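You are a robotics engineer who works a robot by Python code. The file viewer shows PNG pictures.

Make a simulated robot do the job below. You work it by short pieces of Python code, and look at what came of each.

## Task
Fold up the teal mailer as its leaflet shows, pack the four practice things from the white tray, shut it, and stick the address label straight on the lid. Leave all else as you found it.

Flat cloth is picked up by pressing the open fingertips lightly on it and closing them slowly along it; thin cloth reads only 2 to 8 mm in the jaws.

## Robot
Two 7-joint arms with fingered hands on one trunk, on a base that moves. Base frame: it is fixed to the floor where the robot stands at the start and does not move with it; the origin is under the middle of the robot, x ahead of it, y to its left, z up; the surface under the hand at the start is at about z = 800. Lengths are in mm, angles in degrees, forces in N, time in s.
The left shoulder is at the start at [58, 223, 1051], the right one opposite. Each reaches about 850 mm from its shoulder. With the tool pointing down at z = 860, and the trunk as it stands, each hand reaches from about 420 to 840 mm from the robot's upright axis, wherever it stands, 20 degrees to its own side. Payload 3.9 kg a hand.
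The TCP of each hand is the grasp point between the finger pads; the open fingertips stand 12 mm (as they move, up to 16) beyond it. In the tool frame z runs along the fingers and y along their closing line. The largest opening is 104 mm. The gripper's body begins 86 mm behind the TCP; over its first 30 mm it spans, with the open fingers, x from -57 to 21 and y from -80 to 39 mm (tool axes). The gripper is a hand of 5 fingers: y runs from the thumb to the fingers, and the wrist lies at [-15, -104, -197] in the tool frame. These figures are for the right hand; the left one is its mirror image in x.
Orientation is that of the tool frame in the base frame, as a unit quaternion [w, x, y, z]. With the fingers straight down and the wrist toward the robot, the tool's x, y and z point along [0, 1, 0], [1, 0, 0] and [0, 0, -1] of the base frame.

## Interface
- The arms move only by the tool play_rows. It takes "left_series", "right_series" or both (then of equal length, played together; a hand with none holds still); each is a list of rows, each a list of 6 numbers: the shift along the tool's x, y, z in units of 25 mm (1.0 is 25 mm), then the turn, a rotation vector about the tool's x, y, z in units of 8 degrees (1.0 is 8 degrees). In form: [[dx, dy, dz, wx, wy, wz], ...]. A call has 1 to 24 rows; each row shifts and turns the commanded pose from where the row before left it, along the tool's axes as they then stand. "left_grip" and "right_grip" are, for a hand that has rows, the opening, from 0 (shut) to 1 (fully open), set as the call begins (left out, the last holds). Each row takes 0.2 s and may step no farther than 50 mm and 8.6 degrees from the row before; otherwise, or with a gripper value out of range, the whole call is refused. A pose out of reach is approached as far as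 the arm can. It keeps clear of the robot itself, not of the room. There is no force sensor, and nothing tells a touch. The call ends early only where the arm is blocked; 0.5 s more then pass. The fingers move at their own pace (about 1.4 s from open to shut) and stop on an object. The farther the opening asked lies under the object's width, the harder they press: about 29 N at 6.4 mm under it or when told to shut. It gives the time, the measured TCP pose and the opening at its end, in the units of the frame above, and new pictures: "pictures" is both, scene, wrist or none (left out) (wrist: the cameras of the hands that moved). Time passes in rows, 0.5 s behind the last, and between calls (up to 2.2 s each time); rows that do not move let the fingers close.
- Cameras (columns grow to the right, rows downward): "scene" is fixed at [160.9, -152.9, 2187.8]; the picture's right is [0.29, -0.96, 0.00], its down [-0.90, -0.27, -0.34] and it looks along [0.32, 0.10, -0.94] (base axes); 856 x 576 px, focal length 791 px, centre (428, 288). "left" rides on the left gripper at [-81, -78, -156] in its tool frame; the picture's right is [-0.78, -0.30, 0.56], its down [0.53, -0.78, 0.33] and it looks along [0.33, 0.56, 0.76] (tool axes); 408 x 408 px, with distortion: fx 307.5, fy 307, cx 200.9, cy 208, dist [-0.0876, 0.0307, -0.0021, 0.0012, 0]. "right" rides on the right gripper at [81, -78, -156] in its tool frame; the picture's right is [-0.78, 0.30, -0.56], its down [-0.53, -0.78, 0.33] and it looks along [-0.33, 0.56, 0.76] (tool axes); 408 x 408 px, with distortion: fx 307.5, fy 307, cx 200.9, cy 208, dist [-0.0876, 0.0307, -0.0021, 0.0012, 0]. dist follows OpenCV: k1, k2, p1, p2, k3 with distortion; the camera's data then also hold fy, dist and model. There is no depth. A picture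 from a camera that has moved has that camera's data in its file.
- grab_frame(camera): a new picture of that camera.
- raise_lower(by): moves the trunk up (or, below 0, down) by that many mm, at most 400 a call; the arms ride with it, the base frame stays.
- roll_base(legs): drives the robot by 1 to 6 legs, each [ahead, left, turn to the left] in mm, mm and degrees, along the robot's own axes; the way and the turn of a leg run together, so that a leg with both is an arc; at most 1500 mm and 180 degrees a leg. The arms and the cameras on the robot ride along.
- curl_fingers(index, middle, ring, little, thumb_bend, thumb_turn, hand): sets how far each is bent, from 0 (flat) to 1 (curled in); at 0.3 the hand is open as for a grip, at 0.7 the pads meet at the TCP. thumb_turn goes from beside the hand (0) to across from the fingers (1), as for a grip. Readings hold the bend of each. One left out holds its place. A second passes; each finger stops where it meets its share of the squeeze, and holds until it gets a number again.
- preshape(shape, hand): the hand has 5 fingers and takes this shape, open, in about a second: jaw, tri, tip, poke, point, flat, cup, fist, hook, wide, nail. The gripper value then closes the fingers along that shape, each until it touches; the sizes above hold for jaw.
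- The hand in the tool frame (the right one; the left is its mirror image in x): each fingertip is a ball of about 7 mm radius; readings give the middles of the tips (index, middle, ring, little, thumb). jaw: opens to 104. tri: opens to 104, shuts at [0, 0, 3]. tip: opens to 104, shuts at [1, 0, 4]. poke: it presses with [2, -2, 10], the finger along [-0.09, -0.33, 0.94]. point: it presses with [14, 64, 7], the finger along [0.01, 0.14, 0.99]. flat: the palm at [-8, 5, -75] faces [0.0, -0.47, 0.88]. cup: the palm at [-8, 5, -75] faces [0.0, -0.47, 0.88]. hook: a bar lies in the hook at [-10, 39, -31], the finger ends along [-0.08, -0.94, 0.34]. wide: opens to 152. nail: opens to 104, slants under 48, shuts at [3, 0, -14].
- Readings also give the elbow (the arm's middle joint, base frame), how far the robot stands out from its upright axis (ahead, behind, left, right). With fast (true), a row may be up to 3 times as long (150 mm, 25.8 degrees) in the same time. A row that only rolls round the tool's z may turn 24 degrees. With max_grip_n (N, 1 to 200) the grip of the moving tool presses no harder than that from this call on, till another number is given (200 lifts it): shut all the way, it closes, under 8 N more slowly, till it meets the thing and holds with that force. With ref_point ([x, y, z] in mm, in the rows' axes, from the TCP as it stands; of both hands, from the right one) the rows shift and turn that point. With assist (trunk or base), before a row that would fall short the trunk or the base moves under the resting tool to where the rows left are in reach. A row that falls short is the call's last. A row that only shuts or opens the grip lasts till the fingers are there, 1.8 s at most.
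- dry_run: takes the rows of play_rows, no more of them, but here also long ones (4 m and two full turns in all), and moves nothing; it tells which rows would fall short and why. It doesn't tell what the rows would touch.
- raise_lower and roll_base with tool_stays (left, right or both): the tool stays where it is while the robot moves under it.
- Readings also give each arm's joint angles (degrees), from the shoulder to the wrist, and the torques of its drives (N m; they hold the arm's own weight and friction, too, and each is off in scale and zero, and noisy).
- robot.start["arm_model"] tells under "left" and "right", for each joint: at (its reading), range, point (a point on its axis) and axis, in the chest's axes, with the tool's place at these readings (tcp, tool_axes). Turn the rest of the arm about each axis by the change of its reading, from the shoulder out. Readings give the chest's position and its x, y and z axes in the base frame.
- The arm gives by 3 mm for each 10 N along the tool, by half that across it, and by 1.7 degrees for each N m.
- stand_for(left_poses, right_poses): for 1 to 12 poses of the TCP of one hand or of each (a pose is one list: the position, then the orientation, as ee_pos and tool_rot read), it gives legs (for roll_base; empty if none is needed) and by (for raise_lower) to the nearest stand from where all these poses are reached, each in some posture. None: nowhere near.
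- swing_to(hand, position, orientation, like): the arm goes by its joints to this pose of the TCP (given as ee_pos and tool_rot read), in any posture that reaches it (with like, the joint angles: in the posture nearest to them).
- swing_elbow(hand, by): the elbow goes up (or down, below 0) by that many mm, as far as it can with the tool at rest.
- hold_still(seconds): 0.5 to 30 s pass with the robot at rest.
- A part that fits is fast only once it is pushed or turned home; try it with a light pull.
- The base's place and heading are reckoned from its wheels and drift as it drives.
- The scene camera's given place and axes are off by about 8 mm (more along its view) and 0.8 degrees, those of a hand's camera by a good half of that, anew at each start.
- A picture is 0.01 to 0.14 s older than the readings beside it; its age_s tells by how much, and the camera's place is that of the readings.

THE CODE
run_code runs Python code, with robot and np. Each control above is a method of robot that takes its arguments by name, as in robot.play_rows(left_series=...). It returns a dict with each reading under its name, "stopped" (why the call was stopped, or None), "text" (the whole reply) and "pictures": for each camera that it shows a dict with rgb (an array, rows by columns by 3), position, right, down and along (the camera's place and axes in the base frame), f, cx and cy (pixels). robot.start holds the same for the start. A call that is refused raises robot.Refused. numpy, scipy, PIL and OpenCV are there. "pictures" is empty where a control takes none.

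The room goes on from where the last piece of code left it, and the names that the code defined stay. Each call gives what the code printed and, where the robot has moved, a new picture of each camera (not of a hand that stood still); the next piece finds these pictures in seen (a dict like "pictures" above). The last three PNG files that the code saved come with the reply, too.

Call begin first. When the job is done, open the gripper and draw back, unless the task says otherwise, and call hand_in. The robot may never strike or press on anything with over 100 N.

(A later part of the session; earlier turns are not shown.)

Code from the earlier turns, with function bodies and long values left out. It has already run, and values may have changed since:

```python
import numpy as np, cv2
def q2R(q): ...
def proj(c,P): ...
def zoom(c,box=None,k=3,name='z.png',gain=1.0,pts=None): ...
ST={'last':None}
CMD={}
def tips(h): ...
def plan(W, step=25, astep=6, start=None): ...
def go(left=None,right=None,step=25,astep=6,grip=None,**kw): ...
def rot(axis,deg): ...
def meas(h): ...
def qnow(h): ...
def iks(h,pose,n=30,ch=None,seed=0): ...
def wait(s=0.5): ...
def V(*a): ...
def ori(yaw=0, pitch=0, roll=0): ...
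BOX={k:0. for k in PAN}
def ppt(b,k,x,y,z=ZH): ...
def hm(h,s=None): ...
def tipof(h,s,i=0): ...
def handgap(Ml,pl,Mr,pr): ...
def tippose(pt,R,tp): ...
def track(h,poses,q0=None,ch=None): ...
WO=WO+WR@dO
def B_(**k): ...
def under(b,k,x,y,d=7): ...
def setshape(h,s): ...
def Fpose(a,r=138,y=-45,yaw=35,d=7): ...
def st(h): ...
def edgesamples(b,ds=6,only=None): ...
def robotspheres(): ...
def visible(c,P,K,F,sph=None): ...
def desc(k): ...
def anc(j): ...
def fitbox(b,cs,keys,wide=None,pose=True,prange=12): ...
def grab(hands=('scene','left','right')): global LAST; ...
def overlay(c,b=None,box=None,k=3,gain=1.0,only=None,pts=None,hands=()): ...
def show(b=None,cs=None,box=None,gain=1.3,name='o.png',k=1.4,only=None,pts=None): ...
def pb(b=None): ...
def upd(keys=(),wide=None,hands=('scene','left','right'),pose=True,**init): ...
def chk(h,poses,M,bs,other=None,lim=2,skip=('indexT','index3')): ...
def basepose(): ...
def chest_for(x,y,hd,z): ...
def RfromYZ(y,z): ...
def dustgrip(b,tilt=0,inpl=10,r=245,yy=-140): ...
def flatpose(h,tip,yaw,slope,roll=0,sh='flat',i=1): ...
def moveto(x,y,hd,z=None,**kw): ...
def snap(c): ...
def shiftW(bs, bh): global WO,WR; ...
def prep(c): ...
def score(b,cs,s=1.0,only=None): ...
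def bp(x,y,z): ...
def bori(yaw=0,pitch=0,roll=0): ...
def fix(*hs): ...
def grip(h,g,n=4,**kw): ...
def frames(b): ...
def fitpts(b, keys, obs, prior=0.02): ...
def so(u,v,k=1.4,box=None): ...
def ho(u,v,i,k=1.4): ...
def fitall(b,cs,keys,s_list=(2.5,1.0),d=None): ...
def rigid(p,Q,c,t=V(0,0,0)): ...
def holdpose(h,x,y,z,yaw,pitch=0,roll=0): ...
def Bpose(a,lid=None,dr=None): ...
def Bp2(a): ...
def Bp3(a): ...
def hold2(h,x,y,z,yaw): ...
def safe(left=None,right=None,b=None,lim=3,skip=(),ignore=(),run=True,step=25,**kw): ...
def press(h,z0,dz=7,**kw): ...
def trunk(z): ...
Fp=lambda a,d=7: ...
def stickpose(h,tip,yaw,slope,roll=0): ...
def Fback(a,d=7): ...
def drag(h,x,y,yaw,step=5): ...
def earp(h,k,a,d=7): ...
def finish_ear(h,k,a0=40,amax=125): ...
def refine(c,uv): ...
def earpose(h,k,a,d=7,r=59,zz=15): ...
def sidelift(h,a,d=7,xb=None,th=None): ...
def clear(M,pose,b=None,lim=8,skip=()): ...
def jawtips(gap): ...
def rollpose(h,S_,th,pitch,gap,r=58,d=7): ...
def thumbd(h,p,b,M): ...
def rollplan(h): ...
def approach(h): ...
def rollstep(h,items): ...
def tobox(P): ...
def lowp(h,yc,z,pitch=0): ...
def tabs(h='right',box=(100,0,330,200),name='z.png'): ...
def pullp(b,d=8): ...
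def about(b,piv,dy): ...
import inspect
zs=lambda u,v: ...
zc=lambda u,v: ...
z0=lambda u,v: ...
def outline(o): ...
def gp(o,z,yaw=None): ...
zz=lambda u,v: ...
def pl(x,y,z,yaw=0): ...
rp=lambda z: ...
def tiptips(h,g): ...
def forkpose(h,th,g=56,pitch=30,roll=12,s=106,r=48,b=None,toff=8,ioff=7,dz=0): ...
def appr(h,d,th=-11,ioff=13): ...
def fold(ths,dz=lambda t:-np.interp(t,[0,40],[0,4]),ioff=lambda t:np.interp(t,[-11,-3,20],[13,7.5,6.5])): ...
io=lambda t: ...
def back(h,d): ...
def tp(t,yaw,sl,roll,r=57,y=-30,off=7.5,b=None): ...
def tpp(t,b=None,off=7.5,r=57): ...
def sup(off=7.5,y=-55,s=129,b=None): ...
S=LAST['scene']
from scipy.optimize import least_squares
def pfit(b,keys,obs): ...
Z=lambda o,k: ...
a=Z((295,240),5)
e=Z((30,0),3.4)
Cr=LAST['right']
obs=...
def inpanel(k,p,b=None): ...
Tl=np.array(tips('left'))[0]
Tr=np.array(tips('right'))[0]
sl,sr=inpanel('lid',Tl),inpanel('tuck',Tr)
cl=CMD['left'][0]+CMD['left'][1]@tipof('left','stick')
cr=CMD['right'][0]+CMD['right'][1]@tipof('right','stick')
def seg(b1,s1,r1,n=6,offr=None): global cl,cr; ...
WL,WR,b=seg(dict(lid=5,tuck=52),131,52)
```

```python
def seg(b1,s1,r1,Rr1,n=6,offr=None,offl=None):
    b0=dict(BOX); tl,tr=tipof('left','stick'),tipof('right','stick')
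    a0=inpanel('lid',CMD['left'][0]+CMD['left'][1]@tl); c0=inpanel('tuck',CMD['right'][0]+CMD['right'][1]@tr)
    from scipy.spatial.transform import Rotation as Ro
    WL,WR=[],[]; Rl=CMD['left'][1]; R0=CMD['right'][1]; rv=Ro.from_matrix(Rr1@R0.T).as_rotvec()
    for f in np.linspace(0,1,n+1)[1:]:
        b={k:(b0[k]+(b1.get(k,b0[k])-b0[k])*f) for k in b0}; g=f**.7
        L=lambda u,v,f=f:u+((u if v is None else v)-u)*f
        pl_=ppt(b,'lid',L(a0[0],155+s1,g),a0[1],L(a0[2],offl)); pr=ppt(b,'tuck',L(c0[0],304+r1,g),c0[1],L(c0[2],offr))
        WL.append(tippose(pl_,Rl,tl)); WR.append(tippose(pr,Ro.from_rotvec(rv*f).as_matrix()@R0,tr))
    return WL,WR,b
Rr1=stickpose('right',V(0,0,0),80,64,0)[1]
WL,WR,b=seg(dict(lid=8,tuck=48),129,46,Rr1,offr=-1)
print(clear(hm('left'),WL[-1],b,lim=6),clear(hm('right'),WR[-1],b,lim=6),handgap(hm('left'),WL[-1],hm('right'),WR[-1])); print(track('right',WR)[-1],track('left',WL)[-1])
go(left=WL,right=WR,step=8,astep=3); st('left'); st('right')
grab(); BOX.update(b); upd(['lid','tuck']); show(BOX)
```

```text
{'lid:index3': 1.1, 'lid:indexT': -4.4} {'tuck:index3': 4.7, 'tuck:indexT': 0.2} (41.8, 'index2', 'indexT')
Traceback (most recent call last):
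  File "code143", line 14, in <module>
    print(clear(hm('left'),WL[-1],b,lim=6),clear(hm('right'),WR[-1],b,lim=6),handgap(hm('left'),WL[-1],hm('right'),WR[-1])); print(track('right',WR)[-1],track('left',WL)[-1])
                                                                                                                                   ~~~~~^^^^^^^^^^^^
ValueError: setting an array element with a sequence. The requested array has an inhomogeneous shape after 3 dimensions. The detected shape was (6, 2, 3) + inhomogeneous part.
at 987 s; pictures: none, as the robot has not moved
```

```python
import dis, types
users=[n for n,f in list(globals().items()) if isinstance(f,types.FunctionType) and ('WR' in f.__code__.co_names or 'WL' in f.__code__.co_names)]
print(users)
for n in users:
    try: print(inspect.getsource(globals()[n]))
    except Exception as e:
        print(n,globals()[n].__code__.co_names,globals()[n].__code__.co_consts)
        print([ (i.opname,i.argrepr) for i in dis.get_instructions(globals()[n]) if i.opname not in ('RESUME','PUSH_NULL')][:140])
```

```text
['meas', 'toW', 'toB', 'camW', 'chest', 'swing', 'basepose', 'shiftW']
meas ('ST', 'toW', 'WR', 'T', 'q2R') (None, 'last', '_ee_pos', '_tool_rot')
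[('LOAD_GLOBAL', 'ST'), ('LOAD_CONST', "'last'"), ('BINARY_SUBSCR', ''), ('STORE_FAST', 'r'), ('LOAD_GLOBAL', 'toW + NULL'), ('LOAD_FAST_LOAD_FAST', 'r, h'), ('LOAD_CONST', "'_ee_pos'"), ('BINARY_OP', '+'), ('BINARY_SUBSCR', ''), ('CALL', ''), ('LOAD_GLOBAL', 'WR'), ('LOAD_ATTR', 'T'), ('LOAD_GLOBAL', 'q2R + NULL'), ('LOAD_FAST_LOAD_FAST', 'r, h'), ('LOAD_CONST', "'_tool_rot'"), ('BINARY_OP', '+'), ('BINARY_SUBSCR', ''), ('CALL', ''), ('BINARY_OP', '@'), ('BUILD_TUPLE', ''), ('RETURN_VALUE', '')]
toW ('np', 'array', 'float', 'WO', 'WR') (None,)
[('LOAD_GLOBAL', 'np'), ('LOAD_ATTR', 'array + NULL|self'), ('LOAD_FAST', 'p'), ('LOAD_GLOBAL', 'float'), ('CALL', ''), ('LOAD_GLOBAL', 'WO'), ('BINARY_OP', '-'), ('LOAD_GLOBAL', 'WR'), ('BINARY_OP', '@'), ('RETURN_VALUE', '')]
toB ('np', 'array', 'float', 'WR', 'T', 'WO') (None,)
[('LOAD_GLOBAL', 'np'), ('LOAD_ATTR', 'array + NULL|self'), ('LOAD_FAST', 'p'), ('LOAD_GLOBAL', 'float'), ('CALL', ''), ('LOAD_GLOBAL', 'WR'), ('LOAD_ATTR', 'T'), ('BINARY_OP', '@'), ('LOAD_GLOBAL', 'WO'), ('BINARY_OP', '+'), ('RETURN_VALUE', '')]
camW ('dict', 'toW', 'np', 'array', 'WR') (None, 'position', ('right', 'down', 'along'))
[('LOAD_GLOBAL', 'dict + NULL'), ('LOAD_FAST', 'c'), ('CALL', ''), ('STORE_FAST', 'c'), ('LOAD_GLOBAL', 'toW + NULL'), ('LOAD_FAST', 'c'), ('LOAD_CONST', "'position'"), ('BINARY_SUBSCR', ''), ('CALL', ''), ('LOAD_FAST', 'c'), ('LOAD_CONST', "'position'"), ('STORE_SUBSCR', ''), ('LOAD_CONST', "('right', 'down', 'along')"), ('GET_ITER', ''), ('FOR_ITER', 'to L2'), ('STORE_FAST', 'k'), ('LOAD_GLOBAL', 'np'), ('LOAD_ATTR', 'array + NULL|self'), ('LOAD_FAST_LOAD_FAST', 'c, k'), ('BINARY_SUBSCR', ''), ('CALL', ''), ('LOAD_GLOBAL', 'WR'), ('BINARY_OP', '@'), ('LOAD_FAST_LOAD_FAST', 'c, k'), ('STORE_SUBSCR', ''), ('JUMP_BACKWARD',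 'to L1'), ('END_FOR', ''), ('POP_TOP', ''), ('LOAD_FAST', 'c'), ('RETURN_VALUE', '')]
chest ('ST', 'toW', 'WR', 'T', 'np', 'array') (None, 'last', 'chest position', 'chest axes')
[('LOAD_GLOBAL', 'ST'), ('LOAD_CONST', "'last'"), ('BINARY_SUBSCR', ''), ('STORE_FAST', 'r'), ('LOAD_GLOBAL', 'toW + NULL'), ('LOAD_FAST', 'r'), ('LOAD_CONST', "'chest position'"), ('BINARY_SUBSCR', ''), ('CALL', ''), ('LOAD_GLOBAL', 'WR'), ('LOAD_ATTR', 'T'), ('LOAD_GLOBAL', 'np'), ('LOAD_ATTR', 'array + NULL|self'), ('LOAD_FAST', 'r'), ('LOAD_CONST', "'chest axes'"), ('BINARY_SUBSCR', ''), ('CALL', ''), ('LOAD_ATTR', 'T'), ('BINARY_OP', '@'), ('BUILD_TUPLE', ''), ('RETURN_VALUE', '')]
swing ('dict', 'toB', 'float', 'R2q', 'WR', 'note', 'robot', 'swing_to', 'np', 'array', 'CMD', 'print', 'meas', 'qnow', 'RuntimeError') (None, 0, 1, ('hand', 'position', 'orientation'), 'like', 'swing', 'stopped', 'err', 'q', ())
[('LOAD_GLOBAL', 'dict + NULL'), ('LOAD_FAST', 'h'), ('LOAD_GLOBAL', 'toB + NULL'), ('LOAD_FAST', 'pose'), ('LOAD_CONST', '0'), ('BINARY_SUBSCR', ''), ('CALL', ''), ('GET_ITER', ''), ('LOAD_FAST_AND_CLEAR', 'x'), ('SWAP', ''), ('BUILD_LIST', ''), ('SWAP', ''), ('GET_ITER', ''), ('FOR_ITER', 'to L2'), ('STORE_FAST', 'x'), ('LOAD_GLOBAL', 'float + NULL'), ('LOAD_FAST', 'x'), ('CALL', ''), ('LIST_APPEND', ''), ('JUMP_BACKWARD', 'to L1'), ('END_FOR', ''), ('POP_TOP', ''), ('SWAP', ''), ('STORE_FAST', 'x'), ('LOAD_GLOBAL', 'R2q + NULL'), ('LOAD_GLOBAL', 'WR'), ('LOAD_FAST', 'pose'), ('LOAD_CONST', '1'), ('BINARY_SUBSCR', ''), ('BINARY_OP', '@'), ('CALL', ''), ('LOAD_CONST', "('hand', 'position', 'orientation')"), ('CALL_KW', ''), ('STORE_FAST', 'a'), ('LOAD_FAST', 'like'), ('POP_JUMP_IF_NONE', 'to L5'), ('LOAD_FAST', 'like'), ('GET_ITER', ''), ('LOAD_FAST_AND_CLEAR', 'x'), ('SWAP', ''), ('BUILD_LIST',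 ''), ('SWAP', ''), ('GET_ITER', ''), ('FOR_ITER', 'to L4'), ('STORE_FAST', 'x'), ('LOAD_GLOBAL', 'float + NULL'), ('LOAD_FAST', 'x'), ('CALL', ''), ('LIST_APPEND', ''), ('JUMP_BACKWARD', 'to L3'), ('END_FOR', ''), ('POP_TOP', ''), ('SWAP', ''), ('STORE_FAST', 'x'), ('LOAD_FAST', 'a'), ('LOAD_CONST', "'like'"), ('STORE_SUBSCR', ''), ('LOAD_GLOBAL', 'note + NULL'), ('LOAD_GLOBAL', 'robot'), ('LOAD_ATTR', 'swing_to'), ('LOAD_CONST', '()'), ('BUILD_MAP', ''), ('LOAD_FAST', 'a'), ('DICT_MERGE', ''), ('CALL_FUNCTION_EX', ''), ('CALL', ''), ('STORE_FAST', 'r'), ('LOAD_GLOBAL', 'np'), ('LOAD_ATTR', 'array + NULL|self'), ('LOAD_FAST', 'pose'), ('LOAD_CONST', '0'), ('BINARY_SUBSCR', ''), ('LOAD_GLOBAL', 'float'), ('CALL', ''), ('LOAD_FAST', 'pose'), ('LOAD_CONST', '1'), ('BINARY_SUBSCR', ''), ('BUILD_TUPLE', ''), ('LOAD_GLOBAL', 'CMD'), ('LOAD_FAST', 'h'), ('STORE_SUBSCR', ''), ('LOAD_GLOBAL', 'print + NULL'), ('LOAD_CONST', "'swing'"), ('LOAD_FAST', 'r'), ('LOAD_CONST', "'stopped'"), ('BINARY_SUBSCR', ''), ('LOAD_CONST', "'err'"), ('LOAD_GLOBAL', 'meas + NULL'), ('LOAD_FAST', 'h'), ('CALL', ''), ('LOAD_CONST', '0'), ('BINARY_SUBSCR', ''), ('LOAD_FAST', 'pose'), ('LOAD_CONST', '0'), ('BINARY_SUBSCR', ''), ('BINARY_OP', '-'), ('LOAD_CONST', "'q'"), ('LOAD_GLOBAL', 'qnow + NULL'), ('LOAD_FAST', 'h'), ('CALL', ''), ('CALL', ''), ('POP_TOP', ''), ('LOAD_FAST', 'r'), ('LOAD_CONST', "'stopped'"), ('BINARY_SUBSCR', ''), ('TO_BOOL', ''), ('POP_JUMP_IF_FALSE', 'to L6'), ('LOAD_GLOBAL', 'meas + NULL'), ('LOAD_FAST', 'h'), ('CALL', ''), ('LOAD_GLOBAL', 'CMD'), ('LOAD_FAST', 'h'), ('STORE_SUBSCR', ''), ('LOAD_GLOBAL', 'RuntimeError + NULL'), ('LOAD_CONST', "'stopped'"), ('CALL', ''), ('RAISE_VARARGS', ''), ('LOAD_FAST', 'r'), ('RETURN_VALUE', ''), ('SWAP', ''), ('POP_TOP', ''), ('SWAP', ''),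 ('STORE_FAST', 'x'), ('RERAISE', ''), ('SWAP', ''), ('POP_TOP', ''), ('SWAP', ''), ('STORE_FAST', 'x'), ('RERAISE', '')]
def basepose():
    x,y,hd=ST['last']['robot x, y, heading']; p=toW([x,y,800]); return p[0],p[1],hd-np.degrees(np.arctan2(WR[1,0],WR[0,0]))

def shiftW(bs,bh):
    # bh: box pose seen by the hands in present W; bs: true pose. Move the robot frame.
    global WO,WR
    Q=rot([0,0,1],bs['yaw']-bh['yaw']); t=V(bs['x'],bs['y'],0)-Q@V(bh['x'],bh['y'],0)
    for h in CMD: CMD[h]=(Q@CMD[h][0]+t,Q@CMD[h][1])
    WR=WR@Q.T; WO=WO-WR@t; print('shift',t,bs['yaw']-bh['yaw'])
at 987 s; pictures: none, as the robot has not moved
```

```python
from scipy.spatial.transform import Rotation as Ro
r=ST['last']; A=np.array([np.array(r['left_fingertips'][0])-WO,np.array(r['right_fingertips'][0])-WO]); Bv=np.array([Tl,Tr])
Rr_,rs=Ro.align_vectors(A,Bv); WR=Rr_.as_matrix(); WR_SAVE=WR.copy(); WO_SAVE=WO.copy()
print(WR,rs,Rr_.as_rotvec(degrees=True),r['robot x, y, heading'],basepose()); st('left'); st('right')
```

```text
[[-0.91  0.06 -0.4 ]
 [-0.05  0.97  0.25]
 [ 0.4   0.25 -0.88]] 1040.964772932996 [  -0.41 -154.83  -20.35] [86.3, -188.7, 25.3] (np.float64(412.69306420739736), np.float64(-208.75503568456332), np.float64(202.3169484320032))
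l err [  10.74   36.31 -233.25] tips [[31.7, 46.9, -213.7], [47.2, 22.2, -153.9]] tq [15.51, 1.48, 6.87, -0.14, -0.2, -1.0, 0.07]
r err [ -26.88  107.11 -558.9 ] tips [[80.3, 48.5, -268.8], [55.9, -10.4, -300.2]] tq [15.71, -0.87, 5.41, 2.41, 0.91, -0.65, -0.45]
at 987 s; pictures: none, as the robot has not moved
```

```python
A=np.array([np.array(r[h+'_ee_pos'])+q2R(r[h+'_tool_rot'])@np.array(r[h+'_fingertips'][0])-WO for h in ('left','right')])
Rr_,rs=Ro.align_vectors(A,Bv); print(rs,Rr_.as_rotvec(degrees=True))
WR=Rr_.as_matrix(); WR_SAVE=WR.copy()
print(basepose()); st('left'); st('right')
```

```text
0.0 [ 0.   -0.   25.26]
(np.float64(-479.9644405209363), np.float64(16.96556799010702), np.float64(0.04117108761434807))
l err [-0.71 -2.87 -0.21] tips [[49.6, -33.7, 212.8], [9.7, -25.5, 160.2]] tq [15.51, 1.48, 6.87, -0.14, -0.2, -1.0, 0.07]
r err [1.08 0.13 2.51] tips [[23.3, -37.2, 281.3], [24.5, -108.2, 284.7]] tq [15.71, -0.87, 5.41, 2.41, 0.91, -0.65, -0.45]
at 987 s; pictures: none, as the robot has not moved
```

```python
used=set()
def names(co):
    s={i.argval for i in dis.get_instructions(co) if i.opname=='LOAD_GLOBAL'}
    for k in co.co_consts:
        if isinstance(k,types.CodeType): s|=names(k)
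    return s
for n,f in list(globals().items()):
    if isinstance(f,types.FunctionType) and f.__globals__ is globals(): used|=names(f.__code__)
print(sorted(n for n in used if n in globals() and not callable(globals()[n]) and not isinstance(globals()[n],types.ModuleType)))
QL,QR,b=seg(dict(lid=8,tuck=48),129,46,Rr1,offr=-1)
print(track('right',QR)[-1],track('left',QL)[-1])
go(left=QL,right=QR,step=8,astep=3); st('left'); st('right')
grab(); BOX.update(b); upd(['lid','tuck']); show(BOX)
```

```text
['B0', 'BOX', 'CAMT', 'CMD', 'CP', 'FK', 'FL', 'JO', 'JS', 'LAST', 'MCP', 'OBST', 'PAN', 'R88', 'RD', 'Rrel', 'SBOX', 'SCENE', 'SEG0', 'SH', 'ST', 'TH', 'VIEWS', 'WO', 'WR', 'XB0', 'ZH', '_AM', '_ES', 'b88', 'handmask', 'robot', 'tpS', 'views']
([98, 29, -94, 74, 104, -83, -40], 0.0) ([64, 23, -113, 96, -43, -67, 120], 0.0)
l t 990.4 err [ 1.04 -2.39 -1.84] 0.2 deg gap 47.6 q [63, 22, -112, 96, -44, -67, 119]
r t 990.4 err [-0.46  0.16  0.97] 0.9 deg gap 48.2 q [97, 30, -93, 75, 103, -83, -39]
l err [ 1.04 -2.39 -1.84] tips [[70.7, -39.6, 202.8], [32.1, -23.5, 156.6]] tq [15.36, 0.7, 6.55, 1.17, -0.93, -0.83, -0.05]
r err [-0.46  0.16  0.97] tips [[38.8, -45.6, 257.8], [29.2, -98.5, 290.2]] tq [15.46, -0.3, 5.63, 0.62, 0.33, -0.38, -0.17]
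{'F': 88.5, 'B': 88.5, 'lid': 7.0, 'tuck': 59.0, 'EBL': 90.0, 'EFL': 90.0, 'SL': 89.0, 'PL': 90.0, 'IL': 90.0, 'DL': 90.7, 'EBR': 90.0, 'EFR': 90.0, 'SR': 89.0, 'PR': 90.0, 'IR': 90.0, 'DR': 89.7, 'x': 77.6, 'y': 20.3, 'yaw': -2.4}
at 991 s; pictures: scene, right, left, o.png
```

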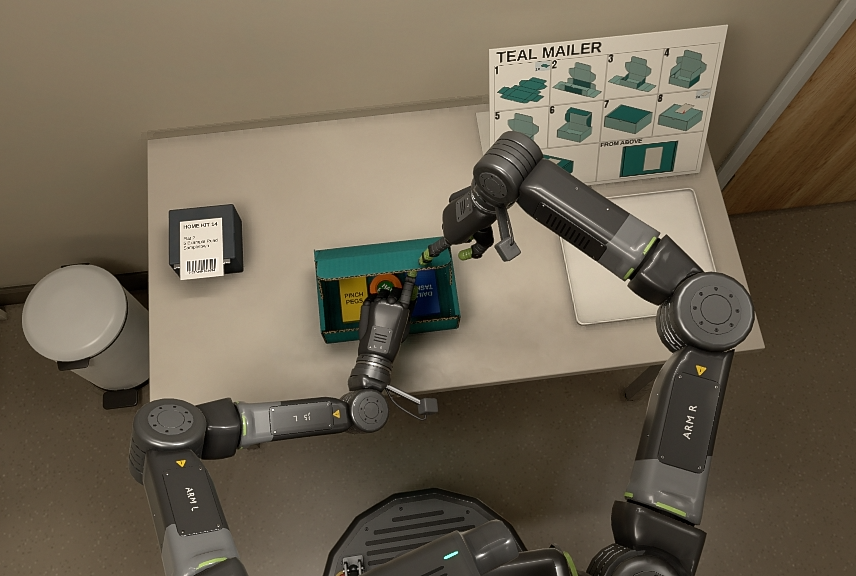

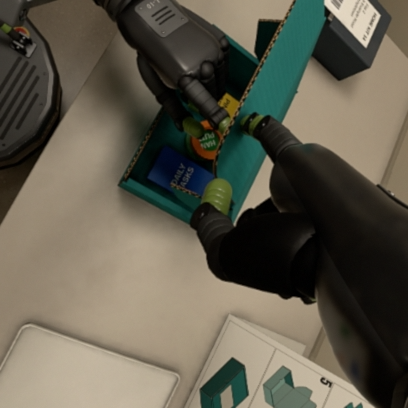

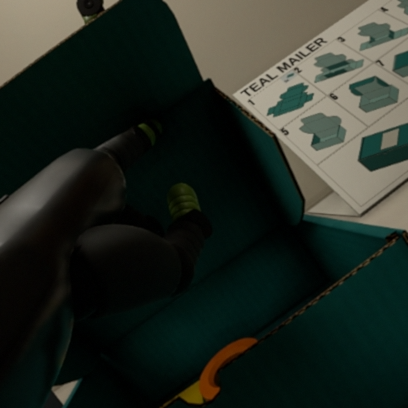

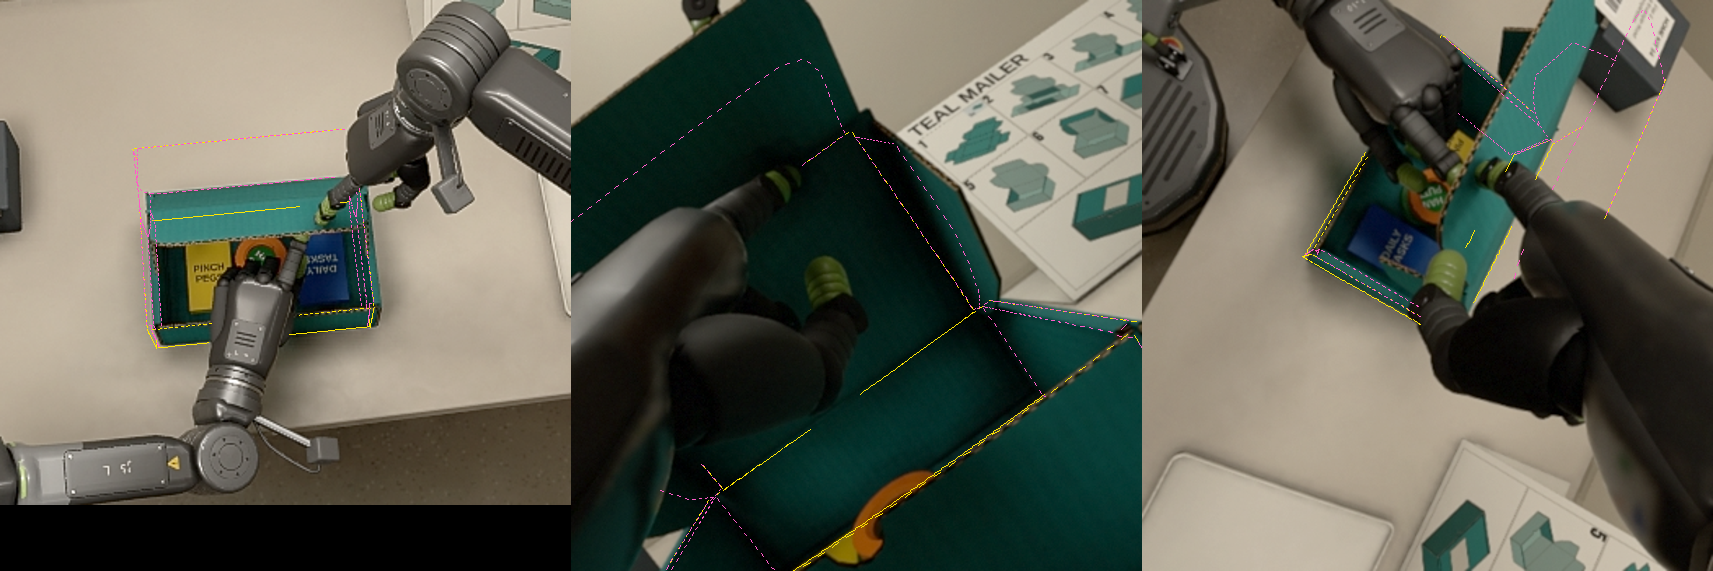

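```python
BOX.update(lid=35,tuck=28,x=78,y=16,yaw=-2.4); upd(['lid','tuck']); show(BOX,name='o1.png')
print(inpanel('lid',np.array(tips('left'))[0]),inpanel('tuck',np.array(tips('right'))[0]))
```

```text
{'F': 88.5, 'B': 88.5, 'lid': 40.0, 'tuck': 37.0, 'EBL': 90.0, 'EFL': 90.0, 'SL': 89.0, 'PL': 90.0, 'IL': 90.0, 'DL': 90.7, 'EBR': 90.0, 'EFR': 90.0, 'SR': 89.0, 'PR': 90.0, 'IR': 90.0, 'DR': 89.7, 'x': 72.5, 'y': 30.3, 'yaw': 1.3}
[302.84 -69.82 -10.82] [340.49 -75.17 -52.77]
at 991 s; pictures: o1.png
```

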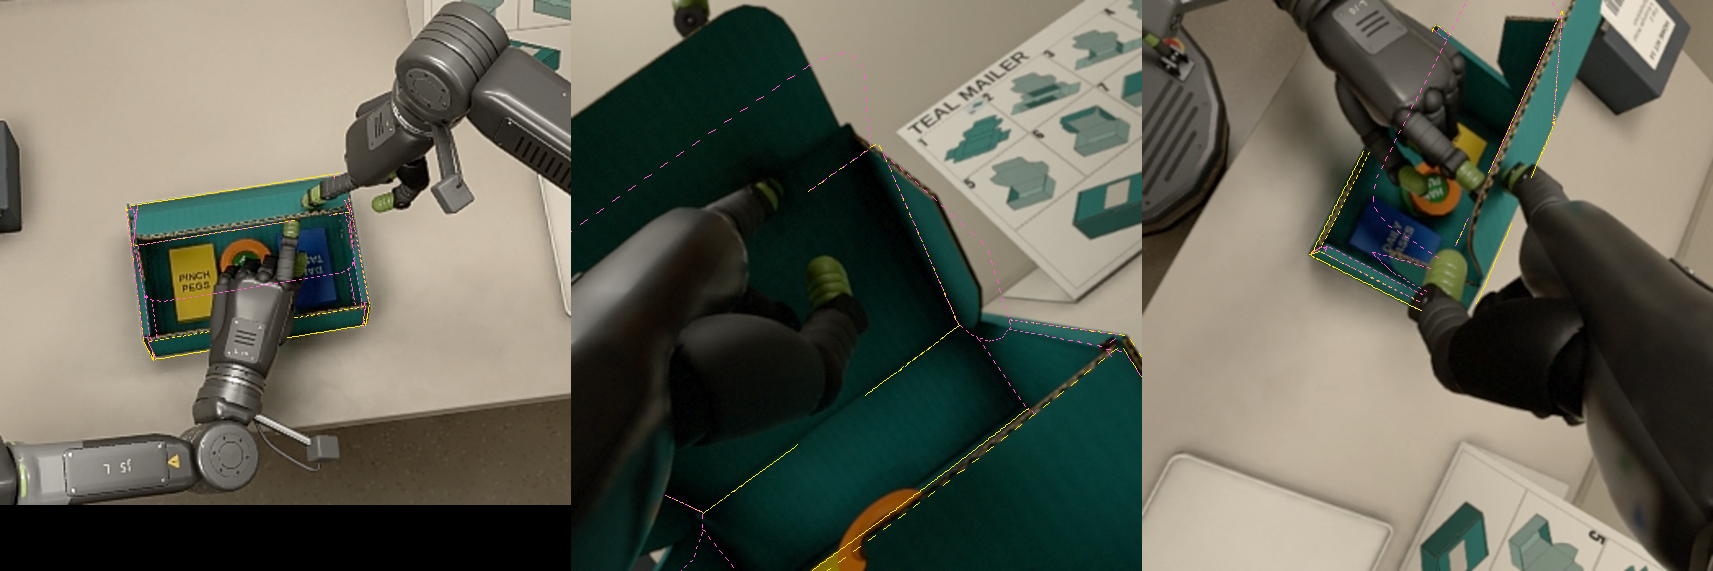

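```python
p,R=CMD['right']; go(right=[(p+V(8,0,15),R),(p+V(20,-5,35),R),(p+V(35,-20,70),R)],step=8)
p,R=CMD['left']; go(left=[(p+V(-40,12,-3),R),(p+V(-110,40,5),R)],step=15)
wait(1); grab()
zoom(LAST['scene'],(295,200,485,365),5,'z1.png',gain=1.4)
```

```text
r t 994.7 err [-0.05 -0.63 -0.03] 0.2 deg gap 50.0 q [103, 25, -91, 58, 106, -92, -49]
l t 997.2 err [ 1.11 -2.35 -1.84] 0.1 deg gap 50.3 q [58, 31, -119, 115, -51, -81, 114]
at 998 s; pictures: scene, right, left, z1.png
```

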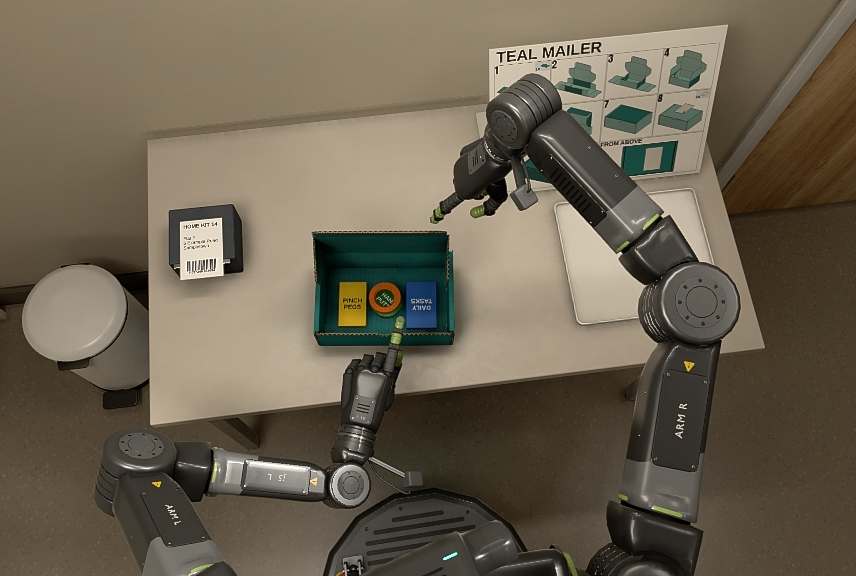

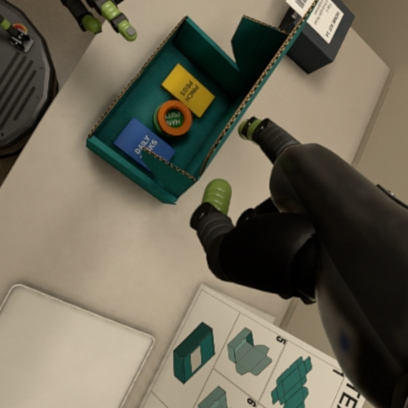

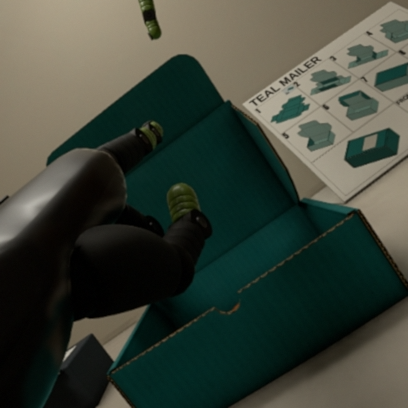

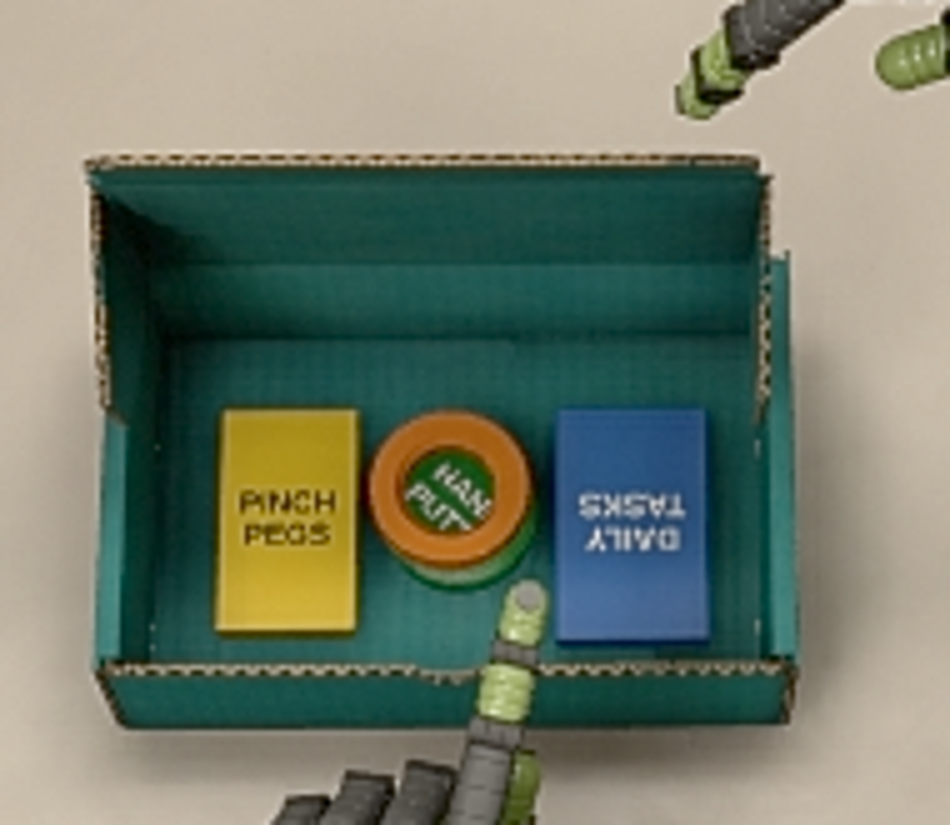

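```python
S=LAST['scene']; Cr=LAST['right']; Cl=LAST['left']; a=Z((295,200),5); N_=lambda u,v:np.array([u,v],float)
obs=[(S,a(122,727),'base',(-78.5,122,0)),(S,a(789,722),'base',(-78.5,-122,0)),(S,a(800,662),'SR',(-78.5,-199.3,0)),(S,a(94,668),'SL',(-78.5,199.3,0)),(S,a(88,162),'tuck',(372,97,1.5)),(S,a(757,160),'tuck',(372,-97,1.5)),(S,a(774,175),'lid',(304,-111,0)),
 (Cr,N_(86,146),'base',(-78.5,-122,0)),(Cr,N_(186,16),'SL',(-78.5,199.3,0)),(Cr,N_(244,15),'DL',(274,178.5,1.5)),(Cr,N_(231,41),'DL',(220,178.5,1.5)),(Cr,N_(175,203),'SR',(78.5,-199.3,0)),
 (Cl,N_(360,209),'SR',(-78.5,-199.3,0)),(Cl,N_(110,373),'SL',(-78.5,199.3,0)),(Cl,N_(227,100),'lid',(304,-109.7,1.5))]
b=pfit(dict(BOX,lid=10,tuck=5),['x','y','yaw','lid','tuck'],obs); b2=pfit(b,['x','y','yaw','lid','tuck','tilt','z'],obs)
BOX.update(b); upd([]); show(BOX)
```

```text
{'x': np.float64(63.1), 'y': np.float64(25.0), 'yaw': np.float64(-8.0), 'lid': np.float64(15.5), 'tuck': np.float64(4.0)} [0.2, 0.7, -0.4, 1.1, -0.2, 0.7, -0.9, 0.2, 2.3, 0.1, -5.1, -0.1, -0.9, 0.2, 0.5, 0.7, 1.8, -1.8, -0.2, 1.6, 1.3, 1.5, 1.5, 2.4, 1.9, -2.6, -2.3, 1.2, 3.9, 0.9]
{'x': np.float64(64.6), 'y': np.float64(25.0), 'yaw': np.float64(-8.0), 'lid': np.float64(14.8), 'tuck': np.float64(3.5), 'tilt': np.float64(-1.1), 'z': np.float64(0.6)} [0.2, 0.1, -0.5, 0.4, -0.3, 0.9, -0.9, 0.4, 2.0, 0.1, -5.2, -0.1, -0.9, 0.3, 1.4, 1.3, 1.6, -1.6, -0.0, 0.5, 1.6, 0.8, 2.0, 2.3, 2.5, -1.5, -1.8, 2.2, 2.8, -0.5]
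{'F': 88.5, 'B': 88.5, 'lid': 15.5, 'tuck': 4.0, 'EBL': 90.0, 'EFL': 90.0, 'SL': 89.0, 'PL': 90.0, 'IL': 90.0, 'DL': 90.7, 'EBR': 90.0, 'EFR': 90.0, 'SR': 89.0, 'PR': 90.0, 'IR': 90.0, 'DR': 89.7, 'x': 61.9, 'y': 25.2, 'yaw': -8.3}
at 998 s; pictures: o.png
```

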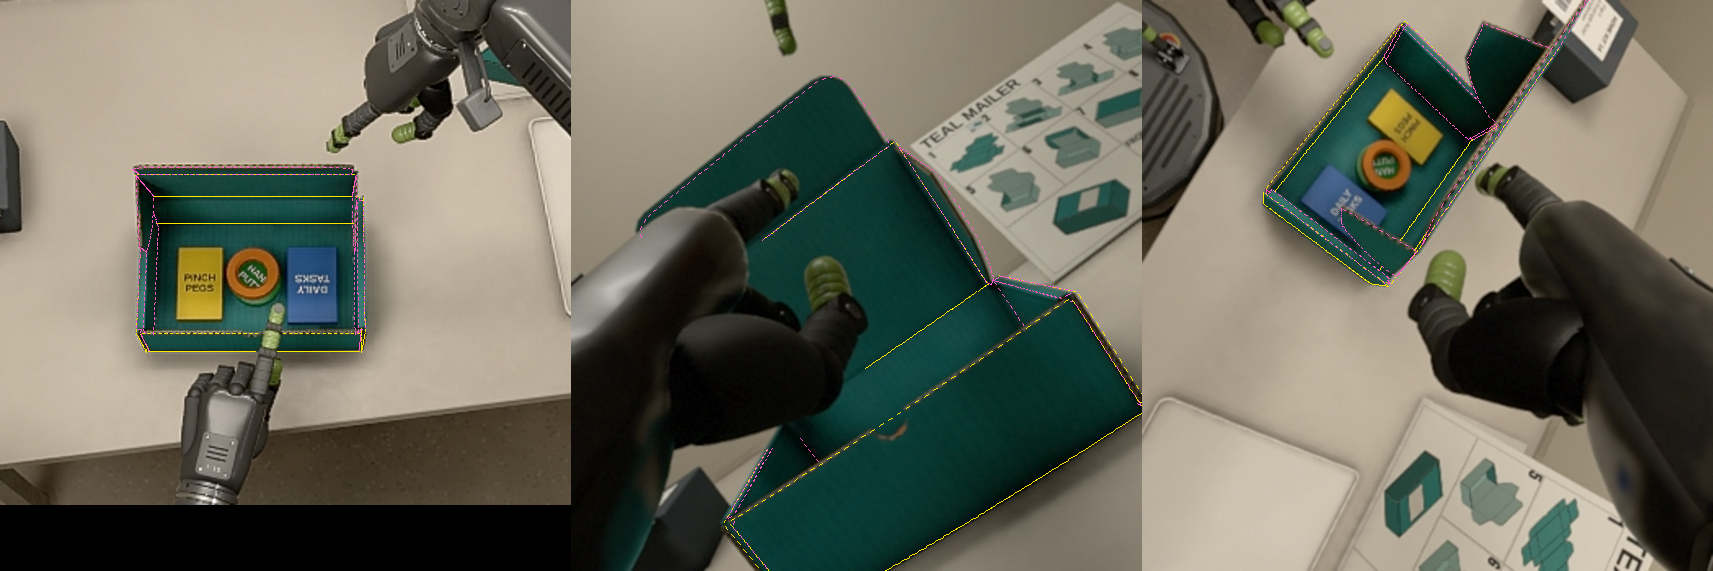

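```python
def hookp(h,z,x=-62,b=None):
    b=b or BOX; sg=-1 if h=='right' else 1
    tip=ppt(b,'base',x,sg*75,z); R=rot([0,0,1],b['yaw']-sg*40)@rot([0,1,0],68)@ori(0,38)
    return tippose(tip,R,tipof(h,'stick'))
Ml,Mr=hm('left'),hm('right')
for z in (130,55):
    print(clear(Ml,hookp('left',z,-58),BOX,lim=8),clear(Mr,hookp('right',z,-58),BOX,lim=8),handgap(Ml,hookp('left',z),Mr,hookp('right',z)))
bt=dict(BOX,x=-8,y=22,yaw=0)
pr,Rr=CMD['right']; H1=hookp('right',150,-75)
pathR=[(pr+V(-60,-110,20),Rr),(H1[0]+V(-20,-80,40),H1[1]),H1,hookp('right',110,-58),hookp('right',55,-58)]
H2=hookp('left',150,-85); pathL=[(CMD['left'][0]+V(-10,70,30),CMD['left'][1]),(H2[0]+V(0,20,20),H2[1]),H2,hookp('left',110,-58),hookp('left',55,-58)]
print(track('right',plan({'right':pathR+[hookp('right',55,-67,bt)]},60,15)['right']))
print(track('left',plan({'left':pathL+[hookp('left',55,-67,bt)]},60,15)['left']))
safe(left=pathL,right=pathR,run=False,lim=2)
```

```text
{} {} (101.9, 'cam', 'cam')
{'F:index2': 7.8} {'F:index2': 8.0} (101.9, 'cam', 'cam')
[([104, 31, -91, 66, 106, -93, -49], 0.0), ([105, 38, -91, 72, 107, -94, -49], 0.0), ([106, 44, -90, 76, 107, -96, -50], 0.0), ([104, 48, -93, 89, 104, -89, -30], 0.1), ([102, 51, -96, 100, 100, -84, -9], 0.1), ([101, 52, -99, 109, 94, -80, 12], 0.1), ([98, 51, -102, 117, 88, -77, 34], 0.1), ([96, 44, -103, 113, 86, -75, 39], 0.0), ([93, 36, -103, 109, 84, -73, 42], 0.0), ([89, 34, -105, 103, 81, -69, 40], 0.0), ([83, 33, -108, 99, 75, -64, 40], 0.0), ([84, 36, -110, 107, 73, -64, 40], 0.0), ([84, 39, -111, 113, 70, -64, 40], 0.0)]
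[([61, 39, -121, 121, -53, -79, 115], 0.0), ([64, 46, -123, 125, -56, -77, 117], 0.0), ([75, 52, -124, 132, -37, -63, 108], 0.0), ([90, 55, -127, 134, -11, -51, 97], 0.0), ([107, 52, -135, 131, 17, -40, 82], 0.0), ([122, 42, -145, 124, 50, -29, 63], 0.0), ([125, 36, -145, 115, 92, -32, 25], 0.1), ([122, 31, -142, 104, 113, -47, 4], 0.0), ([119, 28, -142, 103, 112, -44, 7], 0.0), ([112, 24, -141, 94, 112, -42, 4], 0.0), ([105, 22, -143, 91, 109, -37, 6], 0.0), ([108, 23, -145, 103, 96, -35, 26], 0.0), ([109, 24, -145, 113, 81, -36, 47], 0.0)]
at 998 s; pictures: none, as the robot has not moved
```

```python
robot.swing_elbow(hand='left',by=-70); wait(.5); print(qnow('left'))
safe(left=pathL,right=pathR,lim=2,step=25); fix('left','right'); st('left'); st('right')
b0=dict(BOX); fs=np.linspace(0,1,8)
bs=[dict(b0,**{k:b0[k]+(bt[k]-b0[k])*f for k in ('x','y','yaw')}) for f in fs]
go(left=[hookp('left',55,-67,b) for b in bs],right=[hookp('right',55,-67,b) for b in bs],step=10)
st('left'); st('right'); BOX.update(x=bt['x'],y=bt['y'],yaw=0)
go(left=[hookp('left',58,-58),hookp('left',115,-62)],right=[hookp('right',58,-58),hookp('right',115,-62)],step=20)
upd([]); show(BOX)
```

```text
[ 34.5  36.5 -90.3 115.5 -59.1 -62.5  99.9]
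l t 1008.3 err [ 1.93 -4.64 -3.04] 0.3 deg gap 50.3 q [83, 35, -106, 90, 82, -63, 10]
r t 1008.3 err [2.98 0.65 0.36] 0.3 deg gap 50.0 q [83, 33, -107, 99, 76, -65, 39]
l err [0.44 2.26 1.16] tips [[14.7, 109.3, 57.3], [-24.7, 146.9, 91.6]] tq [15.98, 0.89, 6.52, -0.6, 0.15, 0.25, -0.13]
r err [-2.1  -0.27  0.36] tips [[-7.4, -41.7, 56.4], [-56.6, -65.3, 91.9]] tq [14.58, 0.8, 6.09, 1.03, -0.32, 0.19, -0.09]
l t 1012.4 err [0.05 3.1  0.96] 0.4 deg gap 45.8 q [82, 42, -108, 114, 70, -65, 37]
r t 1012.4 err [-1.99 -1.9  -0.84] 0.3 deg gap 51.8 q [84, 40, -111, 114, 70, -64, 39]
l err [0.05 3.1  0.96] tips [[-79.2, 104.3, 55.9], [-120.1, 130.8, 91.7]] tq [12.99, 1.23, 5.7, 0.79, 0.09, 0.18, -0.12]
r err [-1.99 -1.9  -0.84] tips [[-75.8, -52.8, 56.8], [-121.5, -85.9, 90.7]] tq [12.38, 1.08, 5.73, 1.74, 0.07, 0.08, -0.04]
l t 1014.4 err [-0.35  1.37 -1.04] 0.4 deg gap 50.1 q [88, 44, -105, 117, 77, -70, 36]
r t 1014.4 err [-1.33 -0.93 -1.84] 0.3 deg gap 50.6 q [90, 42, -108, 117, 77, -69, 38]
{'F': 88.5, 'B': 88.5, 'lid': 15.5, 'tuck': 4.0, 'EBL': 90.0, 'EFL': 90.0, 'SL': 89.0, 'PL': 90.0, 'IL': 90.0, 'DL': 90.7, 'EBR': 90.0, 'EFR': 90.0, 'SR': 89.0, 'PR': 90.0, 'IR': 90.0, 'DR': 89.7, 'x': -12.4, 'y': 30.9, 'yaw': -0.6}
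at 1014 s; pictures: scene, right, left, o.png
```

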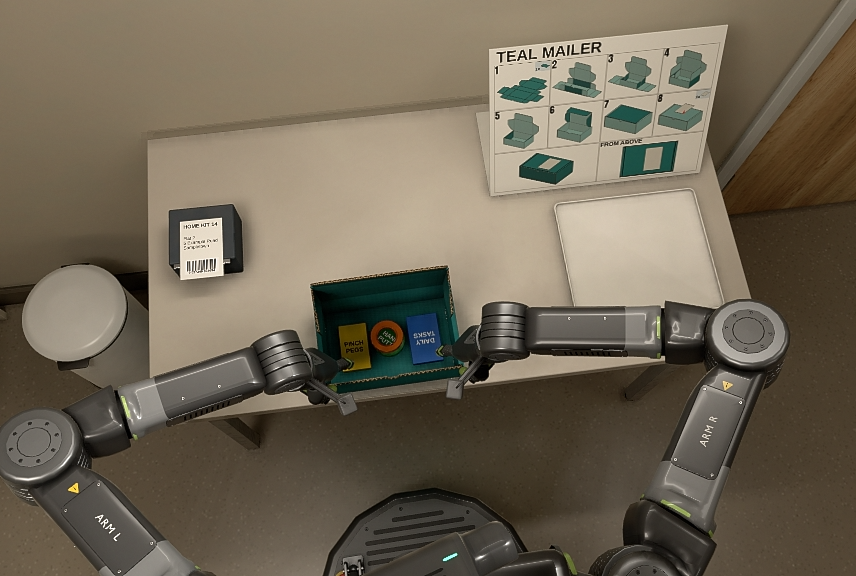

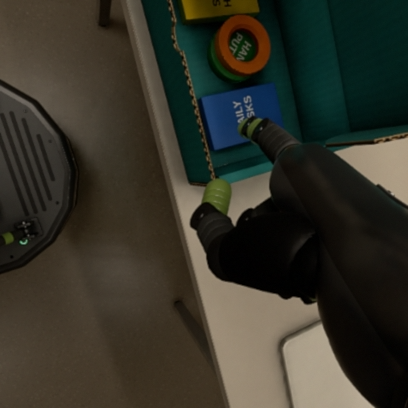

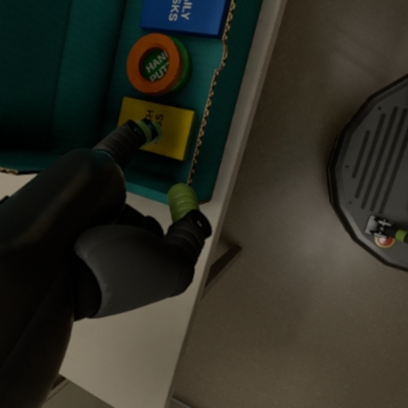

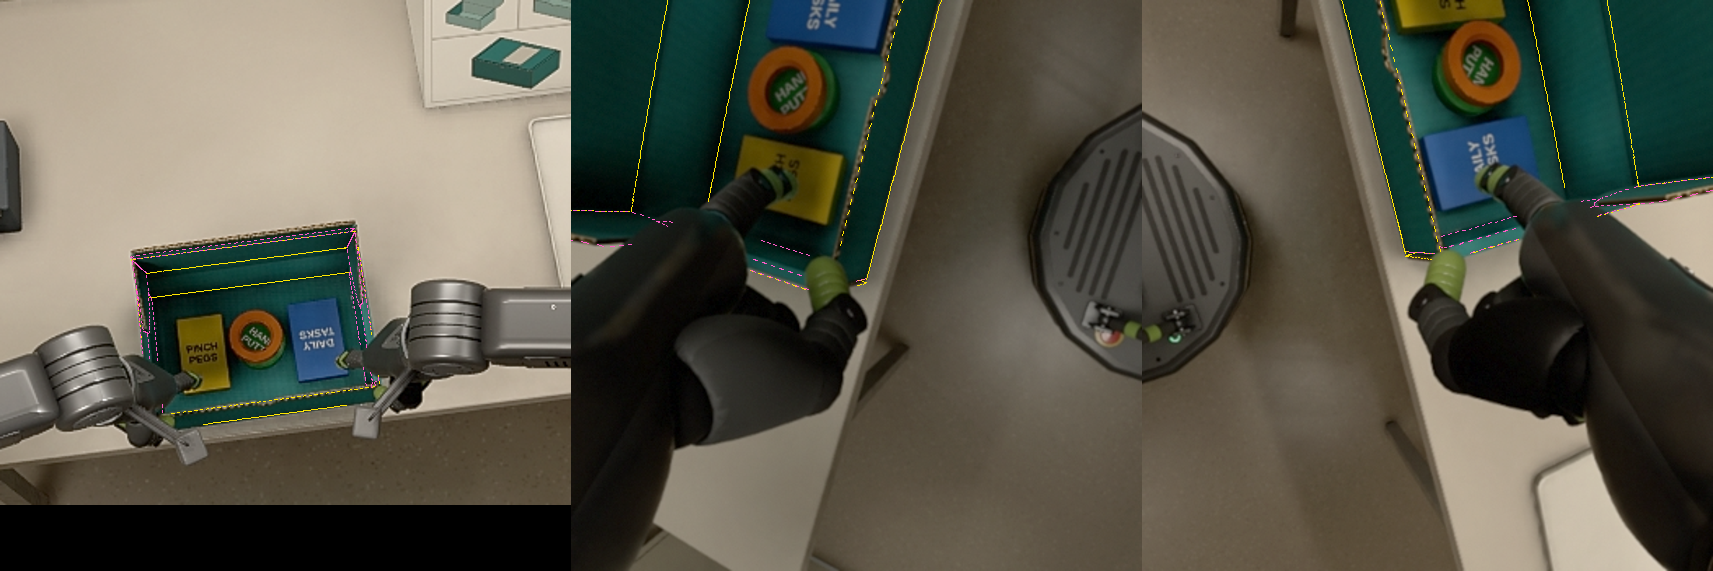

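```python
safe(left=[(CMD['left'][0]+V(-30,120,70),CMD['left'][1])],right=[(CMD['right'][0]+V(-50,-90,70),CMD['right'][1])],step=30)
setshape('left','tip'); setshape('right','jaw')
go(left=[CMD['left']]*4,right=[CMD['right']]*4,grip={'left':95/104,'right':36/104}); wait(1)
Ml,Mr=hm('left'),hm('right')
p,R=meas('left'); TL=(np.array(tips('left'))-p)@R; print(np.round(TL,1).tolist())
def block(off=7.5,yi=-22,zt=19,pitch=24,lean=14,b=None):
    b=b or BOX; R=rot([0,0,1],b['yaw'])@rot([0,1,0],lean)@ori(-90,pitch)
    R0=R; d=R@(TL[0]-TL[4]); a=np.degrees(np.arctan2(d[1],d[0]))-b['yaw']+90; R=rot([0,0,1],-a+ -0.5)@R
    d=R@(TL[0]-TL[4]); th=ppt(b,'base',79.3+off,yi+np.hypot(d[0],d[1]),zt)
    return tippose(th,R,TL[4])
def tk(t,lid,lag,r=48,y=6,b=None):
    b=dict(b or BOX,tuck=t,lid=lid); psi=t+lid+b['B']-90
    return (ppt(b,'tuck',304+r,y,1.5),ori(b['yaw'],psi-lag)),b
PB=block(); print(PB,[np.round(tobox(PB[0]+PB[1]@t),1) for t in TL[[0,4]]],clear(Ml,PB,dict(BOX,lid=5),lim=10))
TK=[tk(t,np.interp(t,[4,25,70],[15.5,13,7.5]),np.interp(t,[4,12,35,102],[0,-8,0,20])) for t in [4,8,12,17,23,30,38,46,54,62,70,78,86,94,102]]
for P,b in TK[::3]+TK[-1:]: print(round(b['tuck']),clear(hm('right',jawtips(3)),P,b,lim=3))
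for bx in (-440,-410):
  for cz in (380,450):
    ch=(V(bx-20,25,cz),np.eye(3)); s=iks('left',PB,n=10,ch=ch); s2=iks('right',TK[0][0],n=10,ch=ch); s3=iks('right',TK[-1][0],n=10,ch=ch)
    print(bx,cz,[(round(x[0][0]),np.round(x[0][1])) if x else None for x in (s,s2,s3)])
```

```text
l t 1016.1 err [-1.19  1.85 -1.54] 0.4 deg gap 50.1 q [96, 68, -101, 126, 86, -77, 17]
r t 1016.1 err [-1.26 -1.04 -1.54] 0.3 deg gap 50.6 q [99, 64, -104, 132, 85, -76, 28]
l t 1022.8 err [-1.63  1.61 -1.54] 0.4 deg gap 91.4 q [96, 68, -101, 126, 86, -77, 17]
r t 1022.8 err [-0.79 -1.92 -1.14] 0.2 deg gap 37.7 q [99, 64, -104, 131, 85, -76, 28]
[[-0.4, 54.3, 3.1], [9.1, -4.0, -46.8], [25.0, -6.4, -56.2], [37.3, -7.8, -61.6], [0.0, -54.0, 3.7]]
(array([75.38, 59.02, 43.59]), array([[ 0.96, -0.02, -0.27],
       [-0.12, -0.92, -0.38],
       [-0.24,  0.39, -0.89]])) [array([ 85.9, -22. ,  62.4]), array([86.8, 77.2, 19. ])] {'B:index2': 1.2, 'B:index3': -0.2, 'B:indexT': -1.2, 'B:thumb1': 4.4, 'B:thumb2': 2.2, 'B:thumb3': 0.7, 'B:thumbT': -0.2, 'lid:index1': 6.4, 'lid:index2': 1.4, 'lid:index3': 1.4, 'lid:indexT': 9.9, 'lid:thumb1': 5.0, 'lid:thumb2': 7.0}
4 {'tuck:indexT': 0.0, 'tuck:middleT': -0.0, 'tuck:ringT': 1.0, 'tuck:littleT': 2.9, 'tuck:thumbT': -0.0}
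17 {'tuck:indexT': 0.4, 'tuck:middleT': 0.4, 'tuck:ringT': 0.9, 'tuck:littleT': 1.5, 'tuck:thumbT': -0.4}
38 {'tuck:indexT': -0.1, 'tuck:middleT': -0.1, 'tuck:ringT': 1.0, 'tuck:thumbT': 0.0}
62 {'tuck:indexT': -0.6, 'tuck:middleT': -0.6, 'tuck:ringT': 0.9, 'tuck:thumbT': 0.3}
86 {'tuck:indexT': -1.3, 'tuck:middleT': -1.3, 'tuck:ringT': 0.7, 'tuck:thumb3': 2.2, 'tuck:thumbT': 0.4}
102 {'tuck:indexT': -1.9, 'tuck:middleT': -1.9, 'tuck:ringT': 0.4, 'tuck:thumb3': 1.6, 'tuck:thumbT': 0.4}
-440 380 [(34, array([ 60.,  15., -59.,  42., 118., -81., -79.])), (12, array([ 147.,   -4., -135.,  118., -113.,   50.,  -50.])), (30, array([   8.,    7.,  -54.,  105., -112.,  -55.,   97.]))]
-440 450 [(12, array([ 61.,   4., -64.,  14., 122., -84., -97.])), (3, array([ 23., -20., -34., 119., -33., -98.,  18.])), (30, array([   7.,    7.,  -56.,   93., -119.,  -62.,  110.]))]
-410 380 [(34, array([ 52.,  19., -50.,  56., 109., -81., -71.])), (17, array([ 147.,   -2., -130.,  123., -113.,   56.,  -49.])), (31, array([   5.,    8.,  -57.,  109., -113.,  -57.,   95.]))]
-410 450 [(38, array([ 53.,  16., -61.,  41., 118., -77., -85.])), (2, array([  19.,  -21.,  -37.,  124.,  -37., -100.,   17.])), (31, array([   3.,    8.,  -57.,   97., -122.,  -63.,  108.]))]
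at 1024 s; pictures: scene, right, left
```

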